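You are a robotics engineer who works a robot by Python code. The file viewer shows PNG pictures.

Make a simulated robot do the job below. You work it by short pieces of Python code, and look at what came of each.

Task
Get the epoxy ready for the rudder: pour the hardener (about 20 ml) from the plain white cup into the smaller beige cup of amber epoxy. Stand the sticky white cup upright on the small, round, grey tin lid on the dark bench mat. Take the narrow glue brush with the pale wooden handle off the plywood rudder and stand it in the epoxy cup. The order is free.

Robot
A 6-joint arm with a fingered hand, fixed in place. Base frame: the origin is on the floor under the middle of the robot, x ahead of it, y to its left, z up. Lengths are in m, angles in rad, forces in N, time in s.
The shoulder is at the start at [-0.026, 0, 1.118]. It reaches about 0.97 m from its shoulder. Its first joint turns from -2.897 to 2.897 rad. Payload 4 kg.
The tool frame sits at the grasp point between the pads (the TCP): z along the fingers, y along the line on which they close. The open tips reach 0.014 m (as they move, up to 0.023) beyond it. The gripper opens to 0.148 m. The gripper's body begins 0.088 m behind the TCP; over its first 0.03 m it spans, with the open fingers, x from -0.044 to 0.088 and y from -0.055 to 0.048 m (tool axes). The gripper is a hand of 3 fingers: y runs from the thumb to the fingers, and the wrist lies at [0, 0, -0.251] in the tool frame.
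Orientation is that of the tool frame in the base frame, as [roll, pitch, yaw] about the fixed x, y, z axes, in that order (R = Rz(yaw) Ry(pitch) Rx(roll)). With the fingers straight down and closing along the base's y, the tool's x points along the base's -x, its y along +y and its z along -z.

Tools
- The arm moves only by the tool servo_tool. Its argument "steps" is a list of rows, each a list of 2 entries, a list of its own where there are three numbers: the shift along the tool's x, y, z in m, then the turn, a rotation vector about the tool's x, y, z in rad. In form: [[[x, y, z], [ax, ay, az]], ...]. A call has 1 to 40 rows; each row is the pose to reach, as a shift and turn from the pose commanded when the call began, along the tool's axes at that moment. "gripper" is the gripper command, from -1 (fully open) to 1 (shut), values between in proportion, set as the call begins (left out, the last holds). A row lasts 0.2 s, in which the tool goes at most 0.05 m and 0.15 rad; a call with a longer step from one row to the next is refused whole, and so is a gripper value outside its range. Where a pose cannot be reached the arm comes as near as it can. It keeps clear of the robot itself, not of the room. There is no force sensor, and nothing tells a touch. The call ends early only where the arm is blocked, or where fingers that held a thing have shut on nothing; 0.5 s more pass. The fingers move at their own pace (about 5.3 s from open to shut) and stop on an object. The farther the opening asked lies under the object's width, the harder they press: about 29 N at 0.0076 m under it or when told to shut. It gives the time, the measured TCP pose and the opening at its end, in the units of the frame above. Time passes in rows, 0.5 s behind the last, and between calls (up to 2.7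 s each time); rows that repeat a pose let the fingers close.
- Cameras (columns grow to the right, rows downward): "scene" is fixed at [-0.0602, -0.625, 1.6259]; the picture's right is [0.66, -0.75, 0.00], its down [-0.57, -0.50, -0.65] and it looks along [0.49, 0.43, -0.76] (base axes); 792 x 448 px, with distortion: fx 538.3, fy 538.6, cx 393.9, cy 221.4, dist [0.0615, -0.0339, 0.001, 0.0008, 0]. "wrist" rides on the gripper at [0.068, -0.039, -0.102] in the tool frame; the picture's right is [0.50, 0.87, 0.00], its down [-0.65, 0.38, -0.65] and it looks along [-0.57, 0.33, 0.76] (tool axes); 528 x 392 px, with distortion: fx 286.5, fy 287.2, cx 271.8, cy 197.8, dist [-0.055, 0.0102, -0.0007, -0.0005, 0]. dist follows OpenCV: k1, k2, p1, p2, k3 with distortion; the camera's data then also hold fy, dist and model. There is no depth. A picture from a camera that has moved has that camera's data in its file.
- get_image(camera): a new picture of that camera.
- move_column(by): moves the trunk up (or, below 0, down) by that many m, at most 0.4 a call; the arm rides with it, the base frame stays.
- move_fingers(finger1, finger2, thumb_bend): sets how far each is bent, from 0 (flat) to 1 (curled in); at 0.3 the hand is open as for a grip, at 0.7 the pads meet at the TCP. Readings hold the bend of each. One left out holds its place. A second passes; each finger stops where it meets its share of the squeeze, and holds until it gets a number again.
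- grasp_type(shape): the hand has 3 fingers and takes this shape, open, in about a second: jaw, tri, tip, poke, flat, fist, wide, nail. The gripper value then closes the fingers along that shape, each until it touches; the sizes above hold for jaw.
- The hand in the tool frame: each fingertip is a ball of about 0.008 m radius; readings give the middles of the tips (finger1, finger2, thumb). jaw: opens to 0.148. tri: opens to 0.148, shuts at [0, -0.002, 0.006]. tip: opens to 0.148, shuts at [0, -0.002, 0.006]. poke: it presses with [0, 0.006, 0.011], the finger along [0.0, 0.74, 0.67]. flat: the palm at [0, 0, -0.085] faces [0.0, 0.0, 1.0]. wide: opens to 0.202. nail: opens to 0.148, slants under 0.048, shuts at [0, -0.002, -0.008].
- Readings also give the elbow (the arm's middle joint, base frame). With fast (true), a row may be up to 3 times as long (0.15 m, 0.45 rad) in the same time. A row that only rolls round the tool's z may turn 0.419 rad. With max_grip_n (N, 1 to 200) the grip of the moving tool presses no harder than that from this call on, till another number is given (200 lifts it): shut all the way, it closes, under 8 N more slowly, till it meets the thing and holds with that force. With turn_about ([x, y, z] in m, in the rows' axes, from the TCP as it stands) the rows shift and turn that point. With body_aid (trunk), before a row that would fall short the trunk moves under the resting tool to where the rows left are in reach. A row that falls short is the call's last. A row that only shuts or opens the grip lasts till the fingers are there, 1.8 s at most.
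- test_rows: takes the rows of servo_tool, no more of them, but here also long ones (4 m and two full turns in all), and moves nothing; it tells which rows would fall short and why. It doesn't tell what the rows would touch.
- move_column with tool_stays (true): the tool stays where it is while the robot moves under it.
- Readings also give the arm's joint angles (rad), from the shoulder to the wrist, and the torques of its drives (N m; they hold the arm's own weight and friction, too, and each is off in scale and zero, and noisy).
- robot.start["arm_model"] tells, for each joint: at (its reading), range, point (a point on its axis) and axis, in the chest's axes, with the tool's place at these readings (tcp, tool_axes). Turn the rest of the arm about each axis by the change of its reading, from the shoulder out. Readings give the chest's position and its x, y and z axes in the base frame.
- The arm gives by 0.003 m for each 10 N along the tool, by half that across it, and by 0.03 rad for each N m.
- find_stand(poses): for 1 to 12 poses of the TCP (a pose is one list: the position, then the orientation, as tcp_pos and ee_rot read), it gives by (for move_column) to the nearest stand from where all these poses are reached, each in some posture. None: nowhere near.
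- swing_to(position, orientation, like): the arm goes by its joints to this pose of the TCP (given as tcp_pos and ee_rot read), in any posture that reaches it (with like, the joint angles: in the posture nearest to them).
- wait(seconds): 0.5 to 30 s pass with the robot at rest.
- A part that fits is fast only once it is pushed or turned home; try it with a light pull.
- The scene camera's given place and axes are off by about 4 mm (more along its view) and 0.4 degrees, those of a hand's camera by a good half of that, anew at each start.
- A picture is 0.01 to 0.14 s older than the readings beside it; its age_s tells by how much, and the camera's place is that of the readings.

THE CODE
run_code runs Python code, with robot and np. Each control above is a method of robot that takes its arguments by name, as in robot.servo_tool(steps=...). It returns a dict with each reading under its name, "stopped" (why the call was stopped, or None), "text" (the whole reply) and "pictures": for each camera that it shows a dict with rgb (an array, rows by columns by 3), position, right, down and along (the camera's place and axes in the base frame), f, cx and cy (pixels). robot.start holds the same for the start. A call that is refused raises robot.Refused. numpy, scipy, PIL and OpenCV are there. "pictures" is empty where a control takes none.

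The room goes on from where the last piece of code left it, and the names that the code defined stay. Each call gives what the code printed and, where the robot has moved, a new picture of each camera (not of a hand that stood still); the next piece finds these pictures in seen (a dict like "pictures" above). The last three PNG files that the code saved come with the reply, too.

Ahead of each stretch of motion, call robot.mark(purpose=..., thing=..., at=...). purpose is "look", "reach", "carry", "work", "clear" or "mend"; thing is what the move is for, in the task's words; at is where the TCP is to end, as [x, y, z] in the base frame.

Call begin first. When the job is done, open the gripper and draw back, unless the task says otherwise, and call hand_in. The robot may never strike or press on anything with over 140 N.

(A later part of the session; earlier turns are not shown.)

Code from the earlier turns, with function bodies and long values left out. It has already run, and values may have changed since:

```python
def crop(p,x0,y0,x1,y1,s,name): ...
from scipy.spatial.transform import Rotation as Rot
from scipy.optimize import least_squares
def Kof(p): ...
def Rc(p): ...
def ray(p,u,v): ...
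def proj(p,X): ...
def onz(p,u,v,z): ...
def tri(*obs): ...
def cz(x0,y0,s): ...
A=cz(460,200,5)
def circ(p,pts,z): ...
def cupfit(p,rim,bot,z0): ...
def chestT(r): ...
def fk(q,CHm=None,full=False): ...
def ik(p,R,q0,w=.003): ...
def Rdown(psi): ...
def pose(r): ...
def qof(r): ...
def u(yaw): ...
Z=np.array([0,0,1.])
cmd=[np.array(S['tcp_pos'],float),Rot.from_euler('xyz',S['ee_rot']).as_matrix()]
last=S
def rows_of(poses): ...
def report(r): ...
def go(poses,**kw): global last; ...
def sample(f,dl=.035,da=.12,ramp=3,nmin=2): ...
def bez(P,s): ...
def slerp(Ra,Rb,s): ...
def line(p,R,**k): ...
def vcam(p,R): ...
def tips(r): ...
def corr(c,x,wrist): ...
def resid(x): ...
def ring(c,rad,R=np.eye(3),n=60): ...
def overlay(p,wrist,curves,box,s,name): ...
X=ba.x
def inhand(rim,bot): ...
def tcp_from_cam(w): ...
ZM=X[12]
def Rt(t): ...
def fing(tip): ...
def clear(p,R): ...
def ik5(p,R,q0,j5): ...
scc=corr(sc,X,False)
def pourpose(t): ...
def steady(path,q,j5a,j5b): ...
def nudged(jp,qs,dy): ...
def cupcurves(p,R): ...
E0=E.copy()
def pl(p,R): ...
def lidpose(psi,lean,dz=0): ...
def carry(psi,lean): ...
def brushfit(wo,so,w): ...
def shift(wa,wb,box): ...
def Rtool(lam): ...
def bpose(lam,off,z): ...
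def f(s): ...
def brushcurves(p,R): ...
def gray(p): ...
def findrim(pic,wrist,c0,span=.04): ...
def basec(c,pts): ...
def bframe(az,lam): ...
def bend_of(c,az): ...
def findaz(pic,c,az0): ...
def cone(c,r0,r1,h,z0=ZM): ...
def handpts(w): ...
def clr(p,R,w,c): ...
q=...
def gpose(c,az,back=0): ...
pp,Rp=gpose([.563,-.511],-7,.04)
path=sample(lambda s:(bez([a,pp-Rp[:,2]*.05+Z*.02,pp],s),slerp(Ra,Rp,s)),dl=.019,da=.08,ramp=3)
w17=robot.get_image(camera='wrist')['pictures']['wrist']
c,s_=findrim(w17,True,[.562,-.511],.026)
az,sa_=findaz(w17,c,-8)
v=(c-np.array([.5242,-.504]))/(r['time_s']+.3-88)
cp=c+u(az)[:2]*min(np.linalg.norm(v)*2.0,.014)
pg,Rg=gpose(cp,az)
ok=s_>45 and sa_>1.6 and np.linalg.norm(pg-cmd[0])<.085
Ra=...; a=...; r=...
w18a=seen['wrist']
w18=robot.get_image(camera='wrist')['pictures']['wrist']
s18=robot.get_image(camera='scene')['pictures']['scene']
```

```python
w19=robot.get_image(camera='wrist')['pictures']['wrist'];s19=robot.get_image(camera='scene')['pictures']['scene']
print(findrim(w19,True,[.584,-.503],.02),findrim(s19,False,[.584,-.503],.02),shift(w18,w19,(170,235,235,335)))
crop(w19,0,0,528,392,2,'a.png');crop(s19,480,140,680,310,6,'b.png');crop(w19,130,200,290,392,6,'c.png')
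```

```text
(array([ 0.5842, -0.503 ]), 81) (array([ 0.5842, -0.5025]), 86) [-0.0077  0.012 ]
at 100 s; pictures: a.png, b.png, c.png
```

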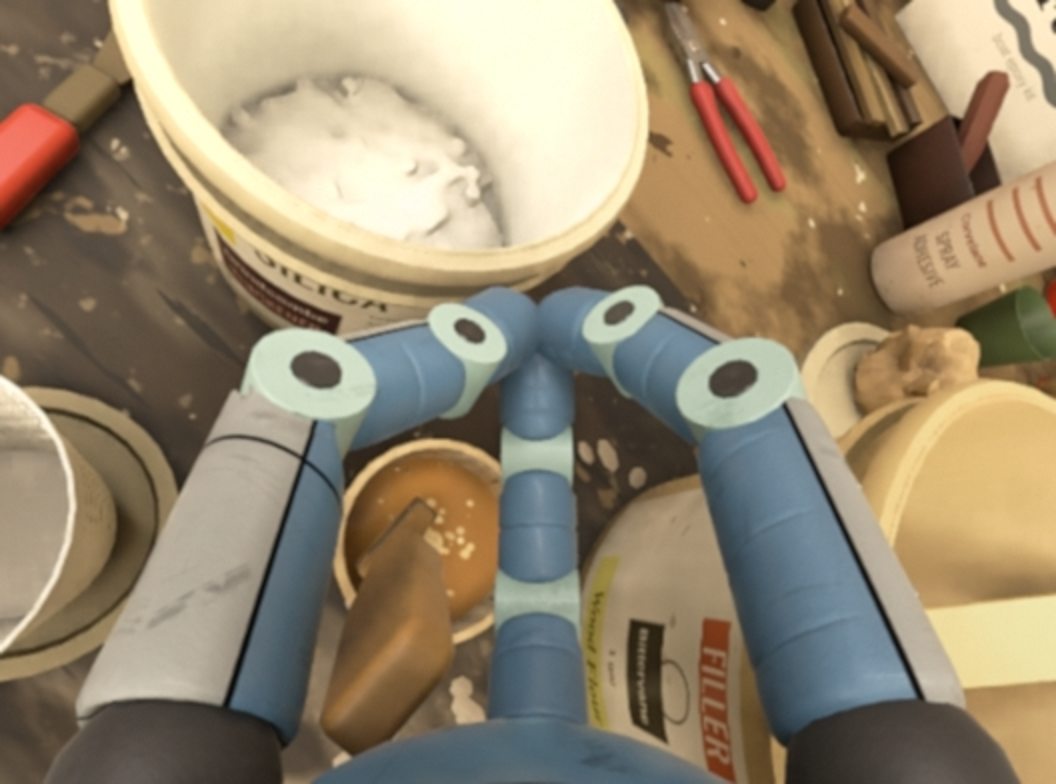

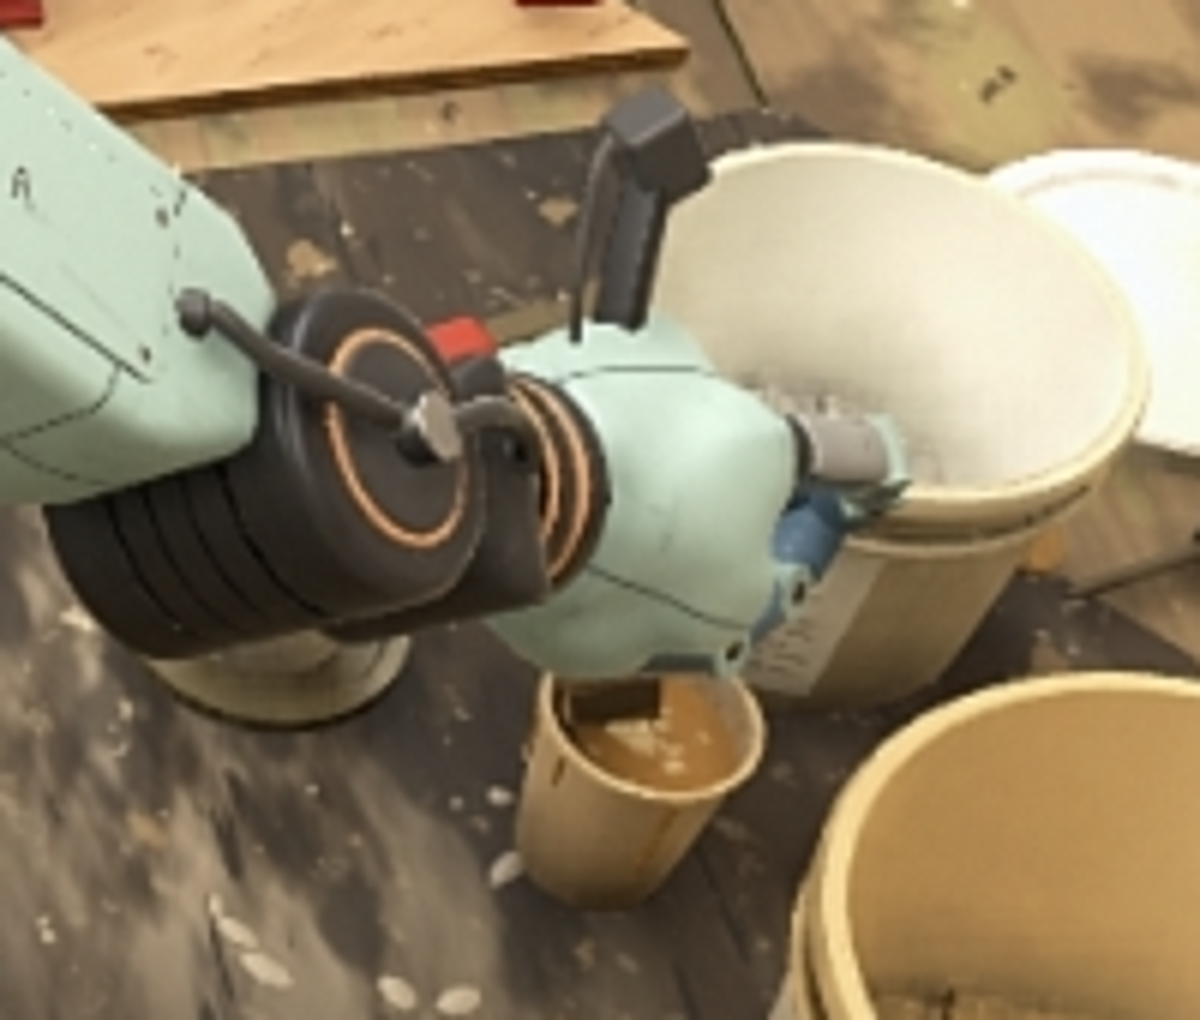

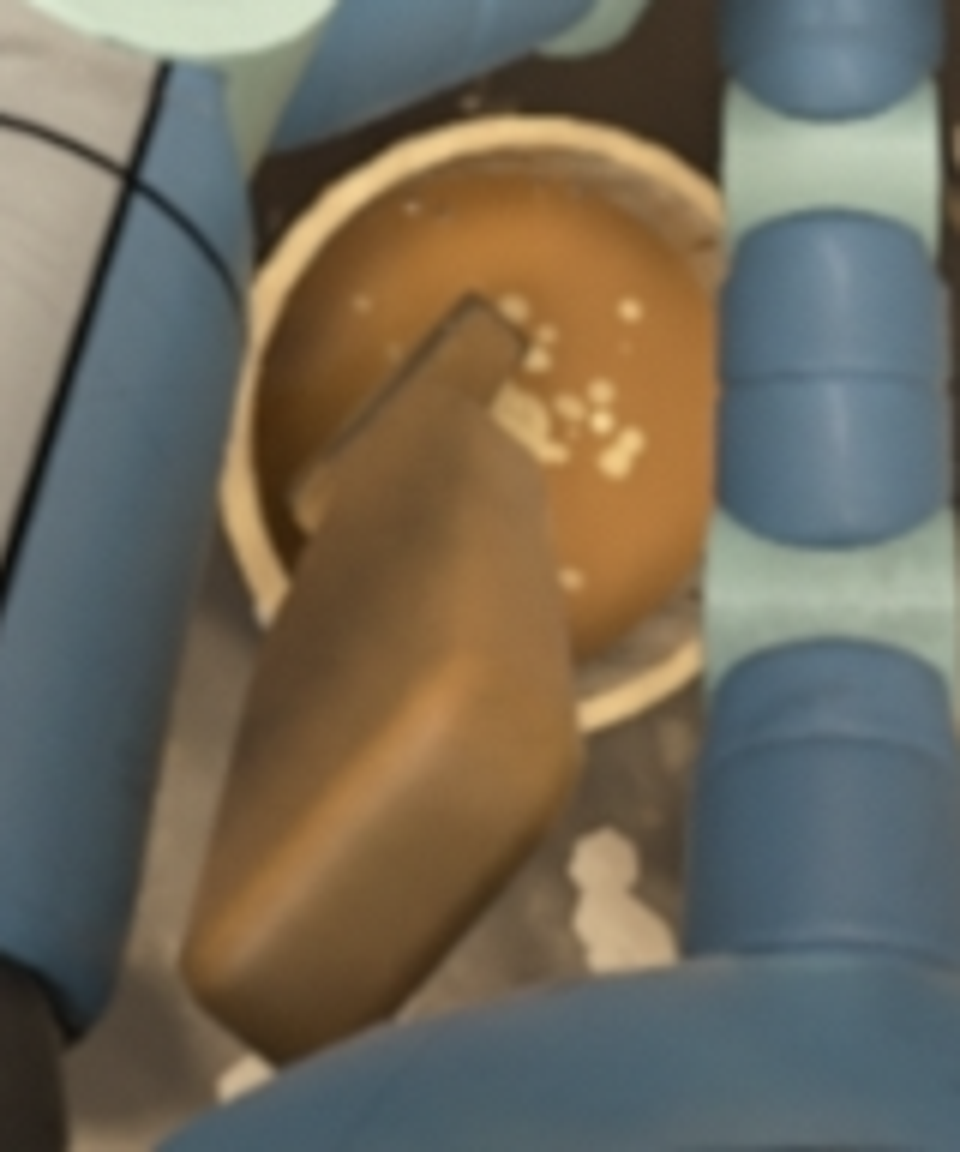

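```python
W19=cz(130,200,6);S18=cz(550,175,9);w19c=corr(w19,X,True);CC=np.array([.5842,-.5028])
def worldfit(obs,x0,zprior=.8052):
    def f(x):
        Rb=Rot.from_rotvec(x[3:6]).as_matrix()
        return np.r_[np.concatenate([(proj(c,x[:3]+Rb@np.array(m))[0]-q)*w for c,m,q,w in obs]),(x[2]-zprior)/.001 if zprior else 0]
    r=least_squares(f,x0,x_scale=[.01]*3+[.1]*3);Rb=Rot.from_rotvec(r.x[3:6]).as_matrix();d=Rb[:,0]
    print('end',r.x[:3],'lean',np.degrees(np.arccos(d[2])).round(1),'az',np.degrees(np.arctan2(d[1],d[0])).round(),'width az',np.degrees(np.arctan2(Rb[1,1],Rb[0,1])).round(),np.abs(r.fun).max().round(2));return r.x[:3],Rb
obs=[(w19c,[.071,.0126,.004],W19(472,290),1),(w19c,[.071,.0126,-.004],W19(532,343),1),(w19c,[.071,-.0126,.004],W19(288,495),1),(w19c,[.190,0,0],W19(385,868),.5)]
be,bRw=worldfit(obs,np.r_[CC,.805,Rot.from_matrix(bframe(50,0)).as_rotvec()])
p,R=tcp_from_cam(w19)
for s in (0,.071,.143,.191):P=be+bRw[:,0]*s;print(s,P,P[:2]-CC,R.T@(P-p))
for s in (0,.066):
    print([round(np.linalg.norm((be+bRw@[s,a,b])[:2]-CC),4) for a in(-.0126,.0126) for b in (-.004,.004)])
print(proj(scc,be+bRw@[.055,.0126,-.004]),S18(360,760),proj(scc,be+bRw@[.055,-.0126,-.004]),S18(232,770))
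```

```text
end [ 0.5924 -0.504   0.8053] lean 13.2 az 117.0 width az -42.0 0.22
0 [ 0.5924 -0.504   0.8053] [ 0.0082 -0.0012] [-0.1261  0.0043  0.0404]
0.071 [ 0.5851 -0.4895  0.8744] [0.0009 0.0133] [-0.0729 -0.0067 -0.0053]
0.143 [ 0.5778 -0.4747  0.9445] [-0.0064  0.0281] [-0.019  -0.0179 -0.0517]
0.191 [ 0.5728 -0.4649  0.9912] [-0.0114  0.0379] [ 0.0169 -0.0253 -0.0826]
[np.float64(0.0055), np.float64(0.01), np.float64(0.0192), np.float64(0.0211)]
[np.float64(0.0204), np.float64(0.024), np.float64(0.0081), np.float64(0.0151)]
[[589.4427 258.8022]] (589.5, 258.94444444444446) [[574.7439 261.9898]] (575.2777777777778, 260.05555555555554)
at 100 s; pictures: none, as the robot has not moved
```

```python
Rg=bframe(-40,25);pg=np.array([.578,-.467,.937])+Rg[:,1]*.007
a,Ra=cmd[0].copy(),cmd[1].copy()
path=[(a,Ra)]*2+sample(lambda s:(a+(pg-a)*s,slerp(Ra,Rg,s)),dl=.008,da=.05,ramp=5);q=qof(last)
for i,(p,R) in enumerate(path):
    q,e=ik(p,R,q);print(p,q.round(2),clr(p,R,min(.07,.0056*i),CC),R.T@(np.array([.575,-.467,.935])-p))
t=robot.test_rows(steps=rows_of(path))['text'];print(t)
if t.startswith('every'):
    robot.mark(purpose='mend',thing='narrow glue brush in the epoxy cup',at=pg.tolist())
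    r=go(path,gripper=.05)
```

```text
[ 0.6231 -0.51    0.9354] [ 0.77  0.96  1.25 -1.15 -0.45  2.55] {'tub': (0.048, 0.034), 'sil': (0.013, 0.102), 'wh': (0.07, 0.068), 'cup': (0.044, 0.069)} [-0.0312 -0.024  -0.0511]
[ 0.6231 -0.51    0.9354] [ 0.77  0.96  1.25 -1.15 -0.45  2.55] {'tub': (0.047, 0.034), 'sil': (0.012, 0.102), 'wh': (0.069, 0.068), 'cup': (0.042, 0.069)} [-0.0312 -0.024  -0.0511]
[ 0.6218 -0.5091  0.9355] [ 0.77  0.95  1.27 -1.12 -0.44  2.52] {'tub': (0.047, 0.035), 'sil': (0.012, 0.103), 'wh': (0.067, 0.068), 'cup': (0.039, 0.07)} [-0.0304 -0.023  -0.0501]
[ 0.6194 -0.5072  0.9355] [ 0.76  0.94  1.3  -1.05 -0.44  2.46] {'tub': (0.048, 0.038), 'sil': (0.012, 0.104), 'wh': (0.064, 0.066), 'cup': (0.037, 0.071)} [-0.0289 -0.0212 -0.048 ]
[ 0.6157 -0.5044  0.9357] [ 0.75  0.92  1.34 -0.94 -0.43  2.37] {'tub': (0.051, 0.043), 'sil': (0.014, 0.107), 'wh': (0.061, 0.064), 'cup': (0.035, 0.073)} [-0.0266 -0.0185 -0.0447]
[ 0.6107 -0.5006  0.9358] [ 0.74  0.9   1.39 -0.8  -0.43  2.26] {'tub': (0.054, 0.05), 'sil': (0.016, 0.11), 'wh': (0.058, 0.062), 'cup': (0.035, 0.076)} [-0.0236 -0.0154 -0.0401]
[ 0.6045 -0.4959  0.936 ] [ 0.73  0.88  1.44 -0.64 -0.44  2.12] {'tub': (0.055, 0.058), 'sil': (0.019, 0.115), 'wh': (0.054, 0.06), 'cup': (0.035, 0.08)} [-0.0198 -0.012  -0.0342]
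[ 0.5983 -0.4912  0.9362] [ 0.71  0.86  1.49 -0.48 -0.46  2.  ] {'tub': (0.056, 0.067), 'sil': (0.023, 0.119), 'wh': (0.051, 0.058), 'cup': (0.033, 0.085)} [-0.0162 -0.0093 -0.0279]
[ 0.5921 -0.4865  0.9364] [ 0.7   0.85  1.54 -0.33 -0.48  1.89] {'tub': (0.056, 0.076), 'sil': (0.027, 0.124), 'wh': (0.048, 0.057), 'cup': (0.03, 0.091)} [-0.0126 -0.0073 -0.0215]
[ 0.5859 -0.4818  0.9366] [ 0.68  0.83  1.59 -0.2  -0.51  1.79] {'tub': (0.056, 0.085), 'sil': (0.032, 0.129), 'wh': (0.045, 0.056), 'cup': (0.026, 0.097)} [-0.0092 -0.0059 -0.0149]
[ 0.5809 -0.478   0.9368] [ 0.67  0.82  1.62 -0.1  -0.53  1.73] {'tub': (0.056, 0.093), 'sil': (0.035, 0.132), 'wh': (0.042, 0.056), 'cup': (0.023, 0.102)} [-0.0065 -0.0052 -0.0095]
[ 0.5772 -0.4752  0.9369] [ 0.66  0.81  1.64 -0.04 -0.55  1.68] {'tub': (0.056, 0.099), 'sil': (0.038, 0.135), 'wh': (0.041, 0.056), 'cup': (0.021, 0.106)} [-0.0046 -0.005  -0.0054]
[ 0.5747 -0.4733  0.937 ] [ 0.65  0.81  1.65  0.01 -0.56  1.66] {'tub': (0.055, 0.103), 'sil': (0.039, 0.137), 'wh': (0.039, 0.056), 'cup': (0.019, 0.109)} [-0.0034 -0.005  -0.0026]
[ 0.5735 -0.4724  0.937 ] [ 0.65  0.81  1.66  0.03 -0.57  1.65] {'tub': (0.055, 0.104), 'sil': (0.04, 0.138), 'wh': (0.038, 0.056), 'cup': (0.018, 0.11)} [-0.0028 -0.0051 -0.0012]
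every row is in reach
fingertips at the last pose, as now bent (base frame): [[0.577, -0.481, 0.939], [0.574, -0.477, 0.928], [0.582, -0.47, 0.934]]
t 103.4 stop None p [ 0.5732 -0.4718  0.9379] err [-0.0003  0.0006  0.0009] rerr [ 0.004  -0.0002  0.001 ] w 0.0701 q [0.648, 0.805, 0.0, 1.665, 0.021, -0.571, 1.655] tips [[0.0371, 0.0217, 0.0061], [-0.038, 0.0209, 0.0055], [-0.0002, -0.0428, 0.0063]]
at 103 s; pictures: scene, wrist
```

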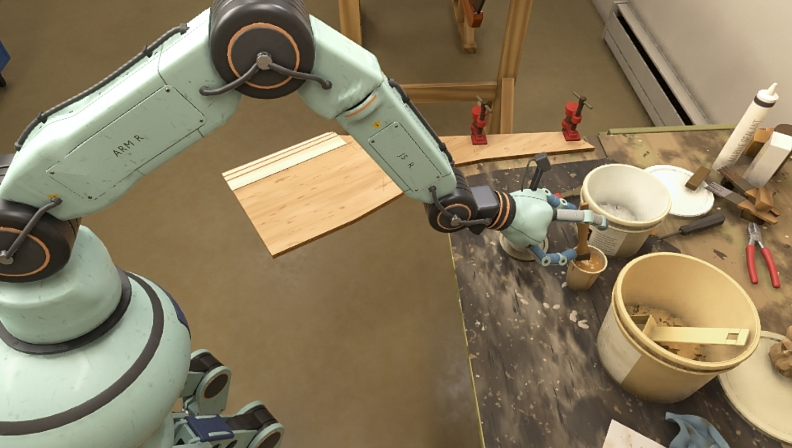

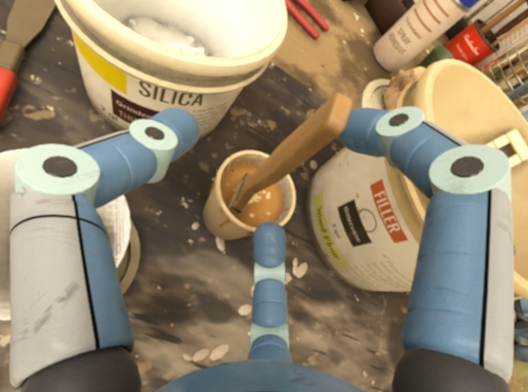

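```python
w20a=seen['wrist']
r=robot.wait(seconds=1.5)
w20=robot.get_image(camera='wrist')['pictures']['wrist'];s20=robot.get_image(camera='scene')['pictures']['scene']
print(r['time_s'],findrim(w20a,True,CC,.02),findrim(w20,True,CC,.03),findrim(s20,False,CC,.03))
crop(w20,190,80,370,250,6,'a.png');crop(s20,540,185,640,300,10,'b.png')
```

```text
104.9 (array([ 0.585 , -0.5028]), 115) (array([ 0.585 , -0.5028]), 115) (array([ 0.584, -0.503]), 101)
at 105 s; pictures: scene, wrist, a.png, b.png
```

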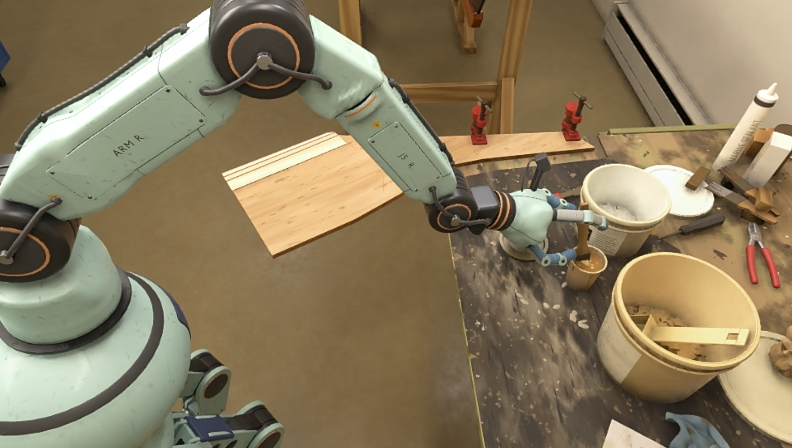

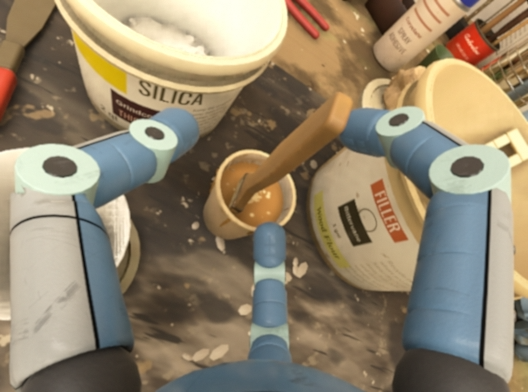

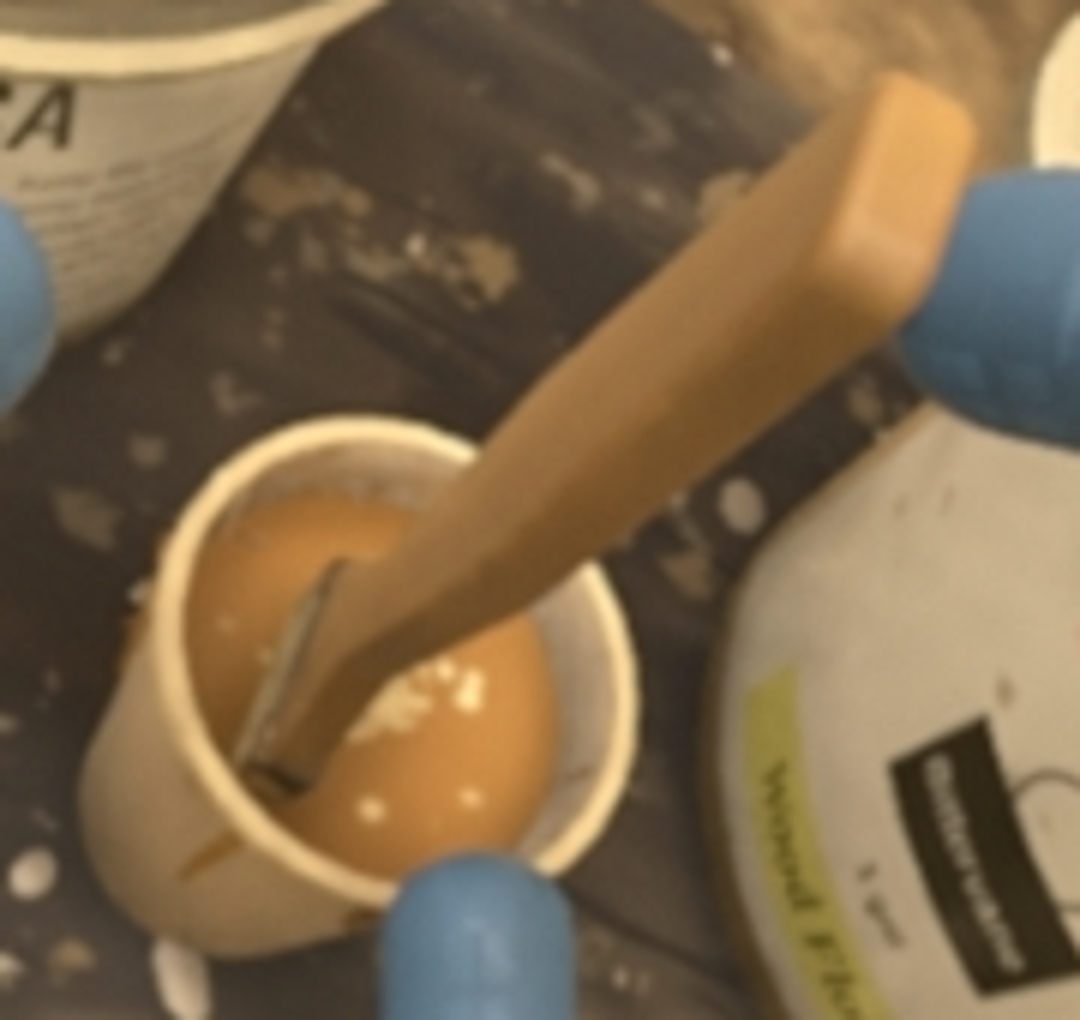

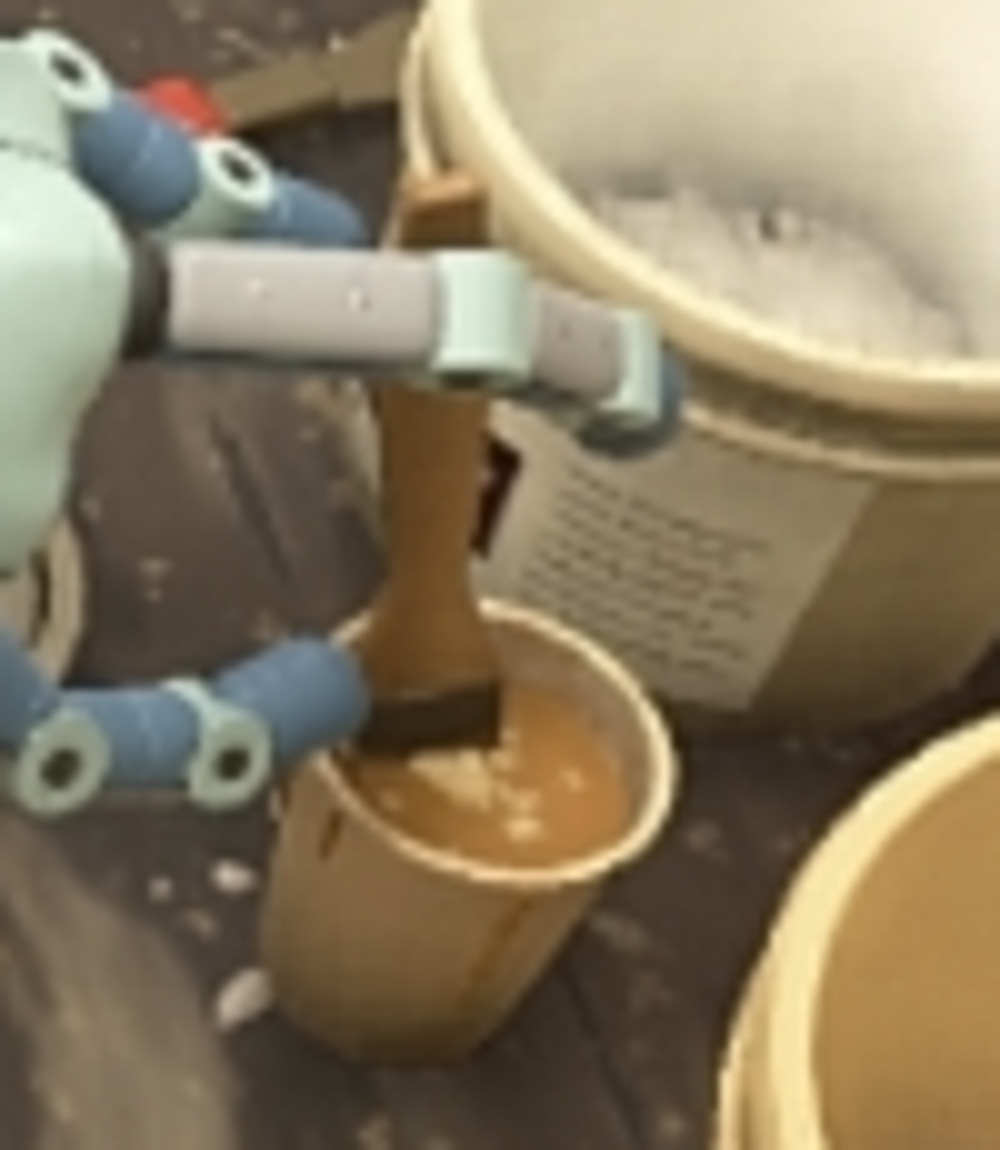

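```python
W20=cz(190,80,6);S20=cz(540,185,10);w20c=corr(w20,X,True);CC=np.array([.5846,-.5029])
obs=[(w20c,[.071,.0126,.004],W20(340,558),1),(w20c,[.071,-.0126,-.004],W20(300,792),1),(w20c,[.071,-.0126,.004],W20(250,762),1),(w20c,[.190,0,0],W20(900,175),.5),(scc,[.190,0,0],S20(443,193),.7),(scc,[.071,.0126,-.004],S20(503,680),.7)]
be,bRw=worldfit(obs,np.r_[be,Rot.from_matrix(bRw).as_rotvec()])
p,R=tcp_from_cam(w20);print(p,cmd[0])
for s in (0,.071,.1,.12,.143,.191):P=be+bRw[:,0]*s;print(s,P,P[:2]-CC,R.T@(P-p))
print(R.T@bRw)
for s in (0,.066):
    print([round(np.linalg.norm((be+bRw@[s,a,b])[:2]-CC),4) for a in(-.0126,.0126) for b in (-.004,.004)])
def wallaz(cam,q,c):
    o,d=ray(cam,*q);ts=np.linspace(.05,1.2,12000);P=o+ts[:,None]*d;rr=np.linalg.norm(P[:,:2]-c,axis=1)-(X[22]+(.0297-X[22])*(P[:,2]-ZM)/X[20]);i=np.argmax((rr<0)&(P[:,2]<.875));v=P[i,:2]-c;return np.degrees(np.arctan2(v[1],v[0])).round(),P[i,2].round(3)
print('drip start',wallaz(scc,A(268,597),E0[:2]),'now',wallaz(scc,S20(503,945),CC))
```

```text
end [ 0.591  -0.5033  0.8058] lean 12.1 az 114.0 width az -46.0 1.31
[ 0.5727 -0.4728  0.9359] [ 0.5735 -0.4724  0.937 ]
0 [ 0.591  -0.5033  0.8058] [ 0.0064 -0.0004] [-0.1035  0.0121  0.0856]
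0.071 [ 0.5849 -0.4897  0.8752] [0.0003 0.0132] [-0.0463  0.0054  0.0441]
0.1 [ 0.5824 -0.4842  0.9036] [-0.0022  0.0187] [-0.023   0.0026  0.0271]
0.12 [ 0.5807 -0.4804  0.9232] [-0.0039  0.0225] [-0.0069  0.0007  0.0154]
0.143 [ 0.5788 -0.476   0.9456] [-0.0058  0.0269] [ 0.0117 -0.0015  0.002 ]
0.191 [ 0.5747 -0.4668  0.9926] [-0.0099  0.0361] [ 0.0503 -0.0061 -0.0261]
[[ 0.8054  0.5925 -0.0152]
 [-0.0952  0.1038 -0.99  ]
 [-0.585   0.7988  0.1401]]
[np.float64(0.0077), np.float64(0.0113), np.float64(0.017), np.float64(0.0191)]
[np.float64(0.0213), np.float64(0.0243), np.float64(0.0065), np.float64(0.0137)]
drip start (np.float64(-146.0), np.float64(0.848)) now (np.float64(-131.0), np.float64(0.847))
at 105 s; pictures: none, as the robot has not moved
```

```python
xg=bRw[:,0];zg=bRw[:,1];Rg=np.array([xg,np.cross(zg,xg),zg]).T
Rg=Rg@Rot.from_rotvec([0,-np.radians(8),0]).as_matrix();print(Rg[:,2],Rg[:,1])
pg=be+xg*.13-Rg@np.array([0,-.0055,.006])
a,Ra=cmd[0].copy(),cmd[1].copy()
path=line(pg,Rg,dl=.01,da=.08,ramp=3);q=qof(last)
for i,(p,R) in enumerate(path):
    q,e=ik(p,R,q);print(p,q.round(2),clr(p,R,max(.04,.07-.0056*i),CC),R.T@(be+xg*.13-p))
t=robot.test_rows(steps=rows_of(path))['text'];print(t)
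if t.startswith('every') and abs(Rg[2,2])<.15:
    robot.mark(purpose='mend',thing='narrow glue brush in the epoxy cup',at=pg.tolist())
    r=go(path,gripper=.5)
    w21=robot.get_image(camera='wrist')['pictures']['wrist'];s21=robot.get_image(camera='scene')['pictures']['scene']
    def bcur(be,Rb,th=.003):
        o=np.array([[.191,-.006,th],[.143,-.009,th],[.097,-.006,th],[.073,-.0126,th],[0,-.0126,th]]);o=np.vstack([o,o[::-1]*[1,-1,1],o[:1]])
        return np.vstack([np.linspace(a,b,7) for a,b in zip(o,o[1:])])@Rb.T+be
    overlay(w21,True,[bcur(be,bRw),ring([*CC,ZM+X[20]],X[21])],(130,20,400,330),4,'a.png');overlay(s21,False,[bcur(be,bRw,-.003)],(540,185,640,300),10,'b.png')
```

```text
[ 0.6862 -0.725   0.0594] [-0.7274 -0.6827  0.0696]
[ 0.5734 -0.4726  0.9368] [ 0.64  0.82  1.67  0.05 -0.61  1.63] {'tub': (0.056, 0.105), 'sil': (0.039, 0.137), 'wh': (0.038, 0.054), 'cup': (0.018, 0.109)} [-0.0001  0.0003  0.0095]
[ 0.5733 -0.4731  0.9364] [ 0.64  0.83  1.68  0.08 -0.68  1.6 ] {'tub': (0.057, 0.106), 'sil': (0.039, 0.136), 'wh': (0.038, 0.049), 'cup': (0.019, 0.106)} [-0.0002 -0.0004  0.0092]
[ 0.573  -0.4739  0.9358] [ 0.63  0.86  1.68  0.12 -0.79  1.57] {'tub': (0.058, 0.108), 'sil': (0.04, 0.134), 'wh': (0.038, 0.043), 'cup': (0.02, 0.101)} [-0.0004 -0.0013  0.0086]
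[ 0.5728 -0.4747  0.9353] [ 0.62  0.9   1.68  0.15 -0.89  1.55] {'tub': (0.06, 0.11), 'sil': (0.04, 0.132), 'wh': (0.036, 0.036), 'cup': (0.022, 0.097)} [-0.0005 -0.0022  0.0081]
[ 0.5725 -0.4755  0.9347] [ 0.61  0.93  1.67  0.18 -0.99  1.53] {'tub': (0.061, 0.111), 'sil': (0.041, 0.13), 'wh': (0.034, 0.03), 'cup': (0.023, 0.092)} [-0.0005 -0.003   0.0075]
[ 0.5723 -0.4763  0.9341] [ 0.6   0.97  1.66  0.21 -1.08  1.51] {'tub': (0.063, 0.113), 'sil': (0.041, 0.127), 'wh': (0.032, 0.024), 'cup': (0.024, 0.087)} [-0.0004 -0.0039  0.007 ]
[ 0.572  -0.4771  0.9335] [ 0.59  1.02  1.63  0.23 -1.17  1.5 ] {'tub': (0.063, 0.115), 'sil': (0.042, 0.125), 'wh': (0.029, 0.018), 'cup': (0.023, 0.083)} [-0.0002 -0.0047  0.0065]
[ 0.5718 -0.4776  0.9332] [ 0.58  1.05  1.61  0.24 -1.23  1.49] {'tub': (0.063, 0.116), 'sil': (0.041, 0.123), 'wh': (0.025, 0.014), 'cup': (0.021, 0.079)} [-0.0001 -0.0052  0.0062]
[ 0.5718 -0.4779  0.933 ] [ 0.58  1.06  1.6   0.25 -1.26  1.49] {'tub': (0.063, 0.116), 'sil': (0.041, 0.122), 'wh': (0.023, 0.013), 'cup': (0.02, 0.078)} [-0.     -0.0055  0.006 ]
every row is in reach
fingertips at the last pose, as now bent (base frame): [[0.56, -0.494, 0.972], [0.56, -0.5, 0.897], [0.607, -0.453, 0.93]]
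t 107.0 stop None p [ 0.5713 -0.4781  0.9316] err [-0.0005 -0.0002 -0.0014] rerr [ 0.0026 -0.0025 -0.0005] w 0.036 q [0.583, 1.059, 0.0, 1.602, 0.251, -1.26, 1.491] tips [[0.0231, 0.0124, 0.0061], [-0.023, 0.0131, 0.0061], [-0.0003, -0.0276, 0.0065]]
at 107 s; pictures: scene, wrist, a.png, b.png
```

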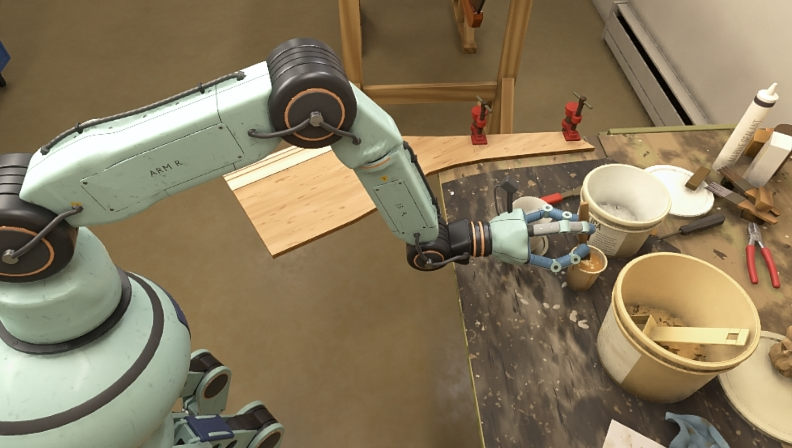

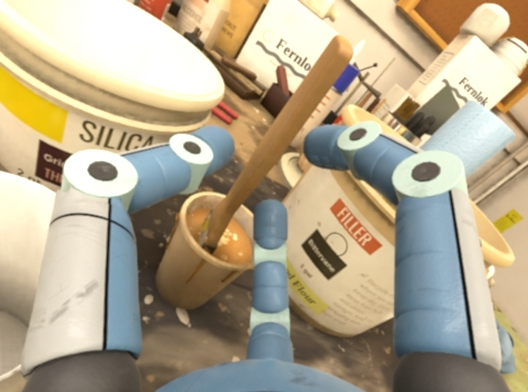

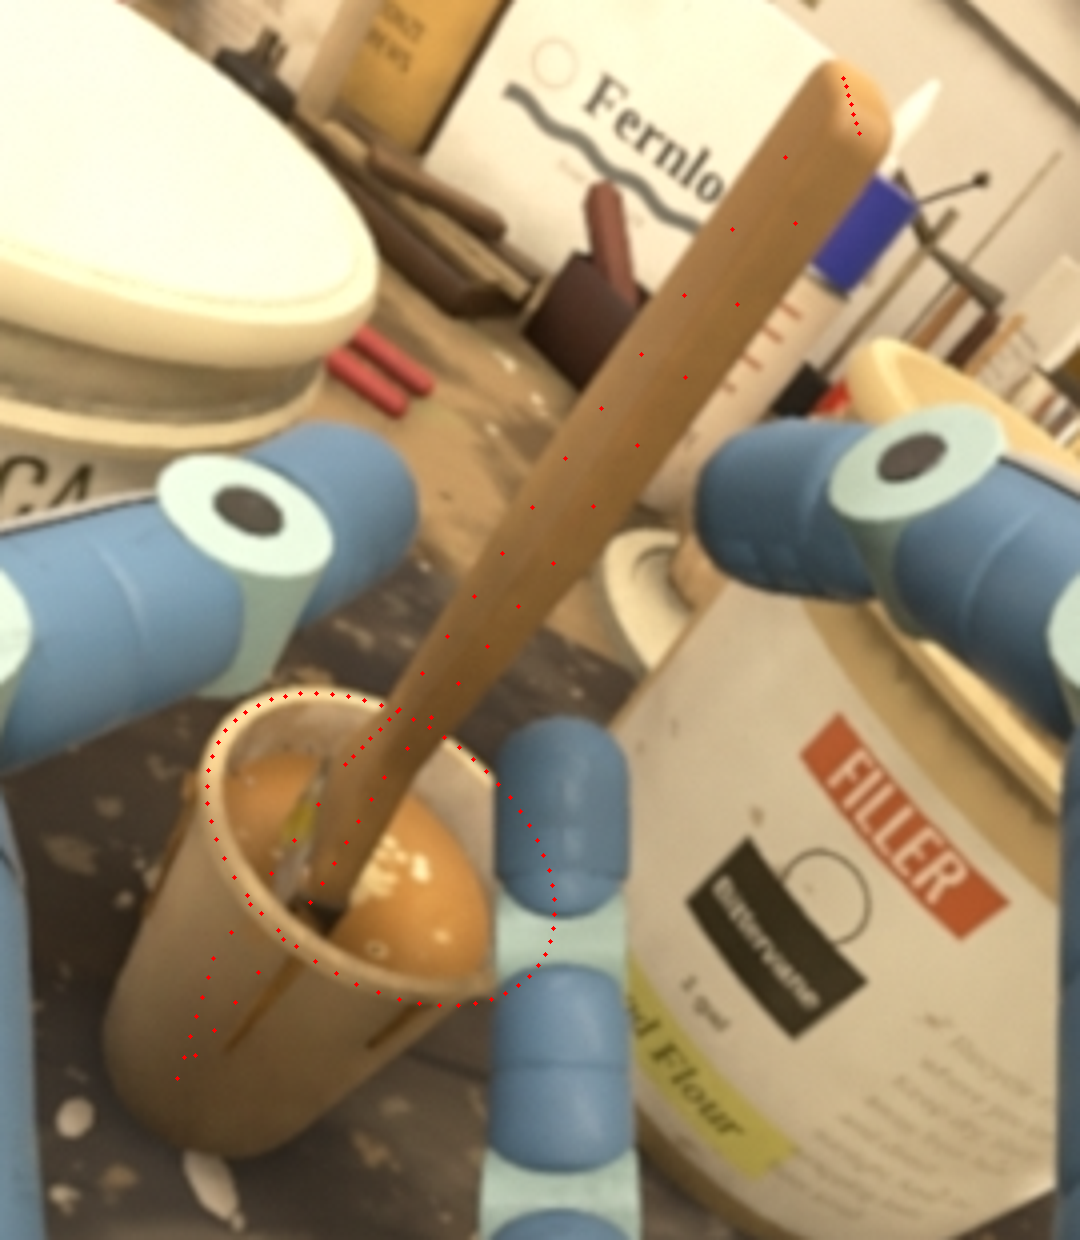

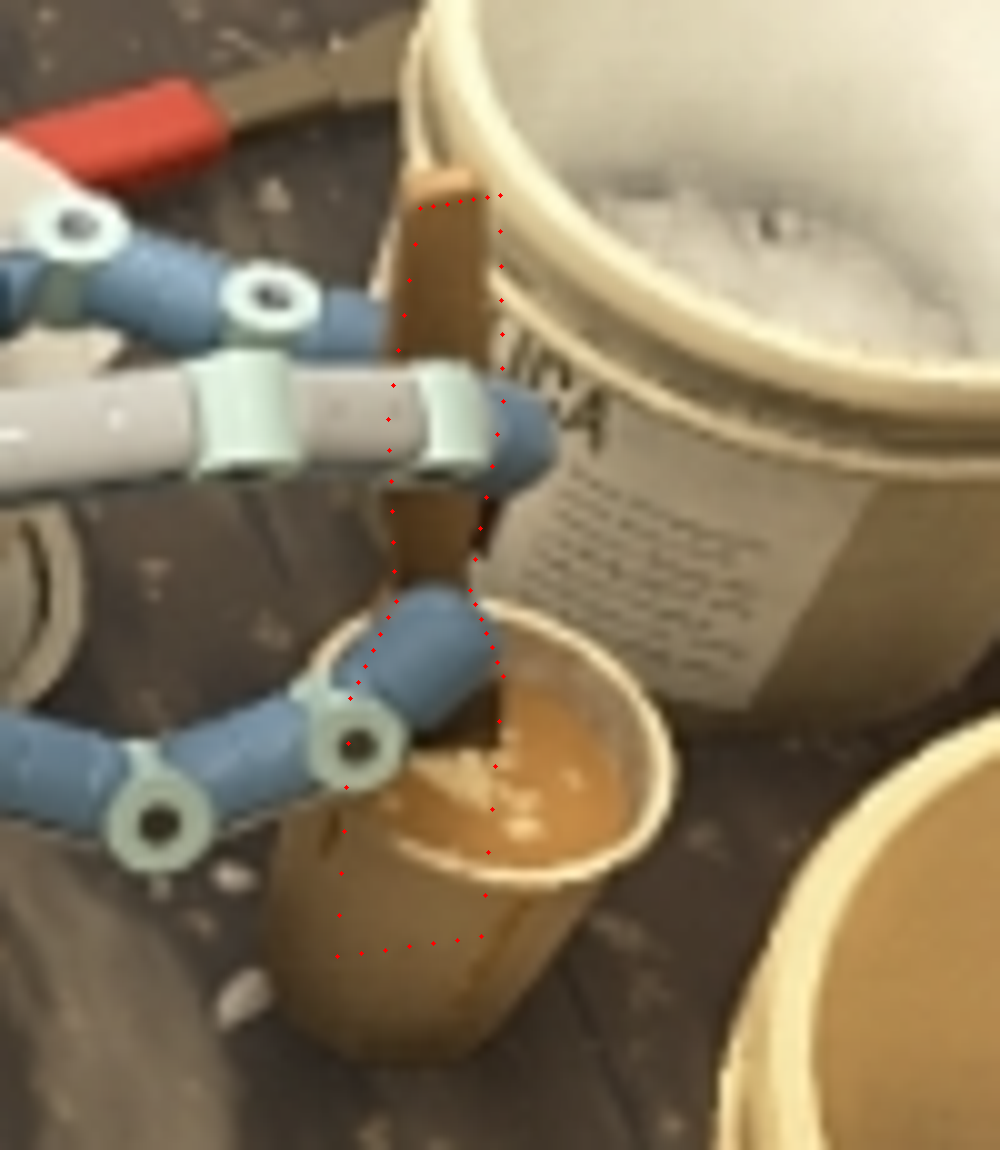

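```python
pg=cmd[0]+Rg@np.array([0,-.0015,-.001])
r=go([(pg,Rg)]*9,gripper=1,max_grip_n=20);r22=r
w22=robot.get_image(camera='wrist')['pictures']['wrist'];s22=robot.get_image(camera='scene')['pictures']['scene']
overlay(w22,True,[bcur(be,bRw),ring([*CC,ZM+X[20]],X[21])],(130,20,400,330),4,'a.png');overlay(s22,False,[bcur(be,bRw,-.003)],(540,185,640,300),10,'b.png')
```

```text
t 108.9 stop None p [ 0.5705 -0.478   0.9329] err [-0.0017 -0.0019  0.0001] rerr [ 0.0016 -0.0024  0.0015] w 0.0091 q [0.581, 1.059, 0.0, 1.606, 0.253, -1.262, 1.491] tips [[0.0053, 0.0073, 0.003], [-0.0068, 0.0065, 0.0033], [0.0005, -0.0098, 0.0054]]
at 109 s; pictures: scene, wrist, a.png, b.png
```

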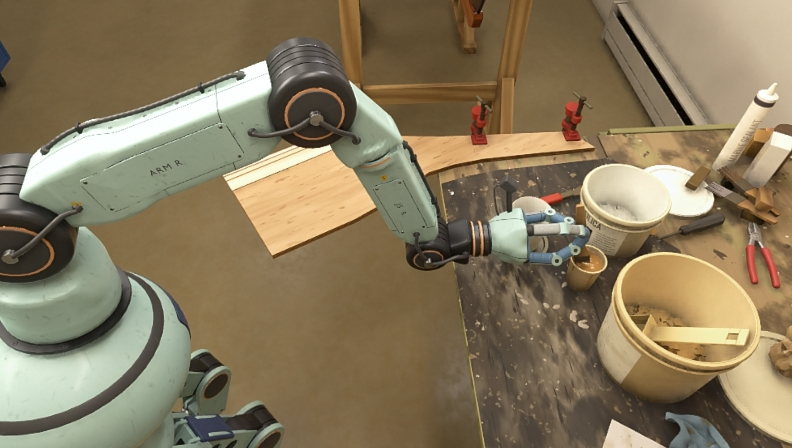

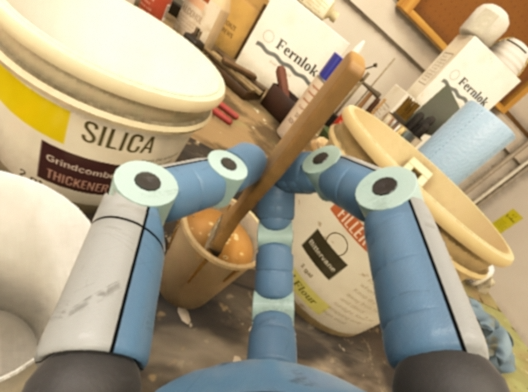

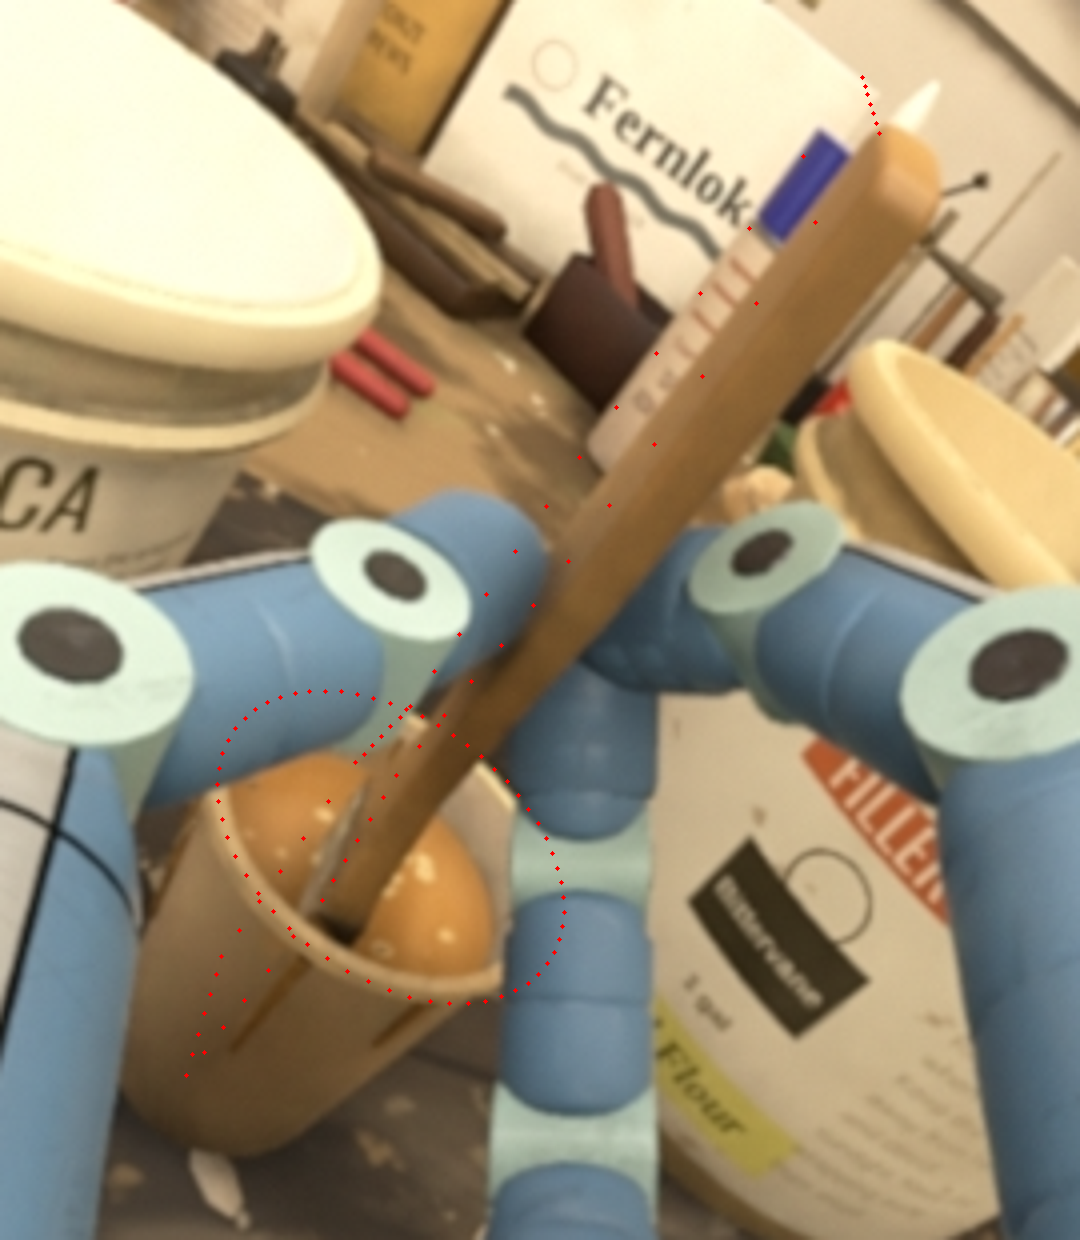

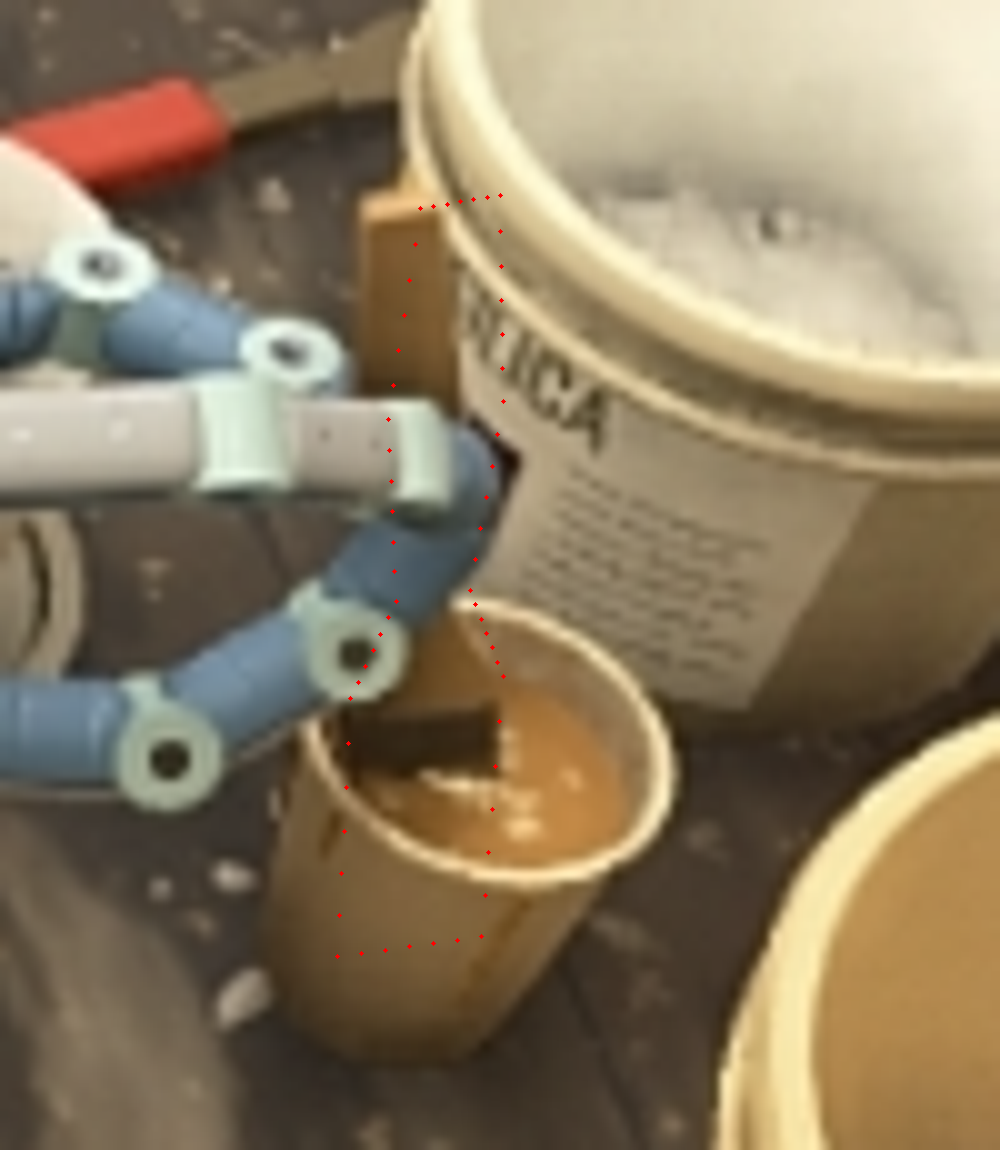

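```python
W22=cz(130,20,4)
cw=findrim(w22,True,CC,.01)[0];print(cw,findrim(s22,False,CC,.01))
w22c=corr(w22,X,True);w22c['position']=w22c['position']+np.r_[CC-cw,0]
obs=[(w22c,[.071,.0126,.004],W22(362,785),.5),(w22c,[.071,-.0126,-.004],W22(358,928),1),(w22c,[.071,-.0126,.004],W22(316,910),1),(w22c,[.190,0,0],W22(908,168),.5),(scc,[.190,0,0],S20(397,205),.7),(scc,[.071,.0126,-.004],S20(497,703),.7),(scc,[.071,-.0126,-.004],S20(345,722),.5)]
be,bRw=worldfit(obs,np.r_[be,Rot.from_matrix(bRw).as_rotvec()])
bE=cmd[1].T@(be-cmd[0]);bR2=cmd[1].T@bRw;print(bE,bR2,be[:2]-CC)
for s in (0,.066):
    print([round(np.linalg.norm((be+bRw@[s,a,b])[:2]-CC),4) for a in(-.0126,.0126) for b in (-.004,.004)])
def eframe(az,lam):
    x=Z*np.cos(np.radians(lam))+u(az)*np.sin(np.radians(lam));y=u(az)*np.cos(np.radians(lam))-Z*np.sin(np.radians(lam));return np.array([x,y,np.cross(x,y)]).T
def tool_for(e,Rb):
    R=Rb@bR2.T;return np.array(e)-R@bE,R
AZ=-33;RD=eframe(AZ,8);dv=np.r_[E0[:2]-CC,0];DL=np.linalg.norm(dv);dv/=DL
e1=np.r_[CC,.8085]+u(185)*.005
def f(s):
    k=min(1,s/.75);return tool_for(be+(e1-be)*[k,k,min(1,3*k)]+dv*.025*max(0,(s-.75)/.25),slerp(bRw,RD,k))
path=sample(f,dl=.008,da=.06,ramp=2);q=qof(last)
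for p,R in path:
    q,e=ik(p,R,q);print(p,q.round(2),clr(p,R,.009,CC))
print(DL,dv)
```

```text
[ 0.5868 -0.5017] (array([ 0.5838, -0.5031]), 107)
end [ 0.5887 -0.5077  0.8066] lean 14.8 az 115.0 width az -51.0 1.4
[-0.1284  0.0008  0.0267] [[ 0.9828  0.1847  0.0077]
 [-0.0102  0.0962 -0.9953]
 [-0.1845  0.9781  0.0964]] [ 0.0041 -0.0048]
[np.float64(0.0071), np.float64(0.0072), np.float64(0.0188), np.float64(0.019)]
[np.float64(0.0224), np.float64(0.0237), np.float64(0.002), np.float64(0.0083)]
[ 0.5729 -0.4784  0.9339] [ 0.59  1.05  1.61  0.22 -1.23  1.5 ] {'tub': (0.068, 0.114), 'sil': (0.05, 0.123), 'wh': (0.027, 0.015), 'cup': (0.032, 0.078)}
[ 0.5746 -0.4828  0.9359] [ 0.61  1.02  1.62  0.16 -1.17  1.53] {'tub': (0.064, 0.105), 'sil': (0.049, 0.123), 'wh': (0.033, 0.021), 'cup': (0.033, 0.077)}
[ 0.5764 -0.4873  0.9376] [ 0.64  1.    1.62  0.09 -1.1   1.56] {'tub': (0.06, 0.096), 'sil': (0.048, 0.122), 'wh': (0.038, 0.027), 'cup': (0.034, 0.075)}
[ 0.5785 -0.4916  0.9387] [ 0.66  0.98  1.62  0.02 -1.03  1.6 ] {'tub': (0.057, 0.088), 'sil': (0.046, 0.122), 'wh': (0.043, 0.033), 'cup': (0.035, 0.074)}
[ 0.5808 -0.4959  0.9392] [ 0.68  0.96  1.61 -0.05 -0.97  1.65] {'tub': (0.053, 0.079), 'sil': (0.044, 0.122), 'wh': (0.047, 0.039), 'cup': (0.036, 0.073)}
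[ 0.5832 -0.5     0.9395] [ 0.71  0.95  1.59 -0.14 -0.9   1.7 ] {'tub': (0.05, 0.071), 'sil': (0.043, 0.121), 'wh': (0.052, 0.045), 'cup': (0.037, 0.072)}
[ 0.5858 -0.504   0.9396] [ 0.73  0.94  1.56 -0.23 -0.83  1.77] {'tub': (0.047, 0.062), 'sil': (0.041, 0.121), 'wh': (0.056, 0.051), 'cup': (0.038, 0.072)}
[ 0.5886 -0.5079  0.9393] [ 0.75  0.94  1.53 -0.33 -0.77  1.85] {'tub': (0.044, 0.054), 'sil': (0.039, 0.12), 'wh': (0.06, 0.056), 'cup': (0.039, 0.071)}
[ 0.5916 -0.5116  0.9389] [ 0.76  0.93  1.49 -0.45 -0.71  1.95] {'tub': (0.041, 0.046), 'sil': (0.037, 0.119), 'wh': (0.064, 0.061), 'cup': (0.039, 0.071)}
[ 0.5871 -0.5109  0.9387] [ 0.77  0.93  1.51 -0.49 -0.71  1.98] {'tub': (0.04, 0.046), 'sil': (0.04, 0.124), 'wh': (0.065, 0.065), 'cup': (0.04, 0.075)}
[ 0.5797 -0.5084  0.9387] [ 0.78  0.91  1.54 -0.48 -0.73  1.97] {'tub': (0.04, 0.051), 'sil': (0.047, 0.132), 'wh': (0.065, 0.069), 'cup': (0.041, 0.081)}
[ 0.5723 -0.506   0.9387] [ 0.79  0.9   1.57 -0.48 -0.75  1.96] {'tub': (0.04, 0.055), 'sil': (0.053, 0.139), 'wh': (0.065, 0.072), 'cup': (0.043, 0.088)}
[ 0.5687 -0.5048  0.9387] [ 0.79  0.9   1.58 -0.48 -0.76  1.96] {'tub': (0.041, 0.058), 'sil': (0.057, 0.143), 'wh': (0.066, 0.075), 'cup': (0.043, 0.091)}
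0.15685263769821425 [-0.9493  0.3143  0.    ]
at 109 s; pictures: none, as the robot has not moved
```

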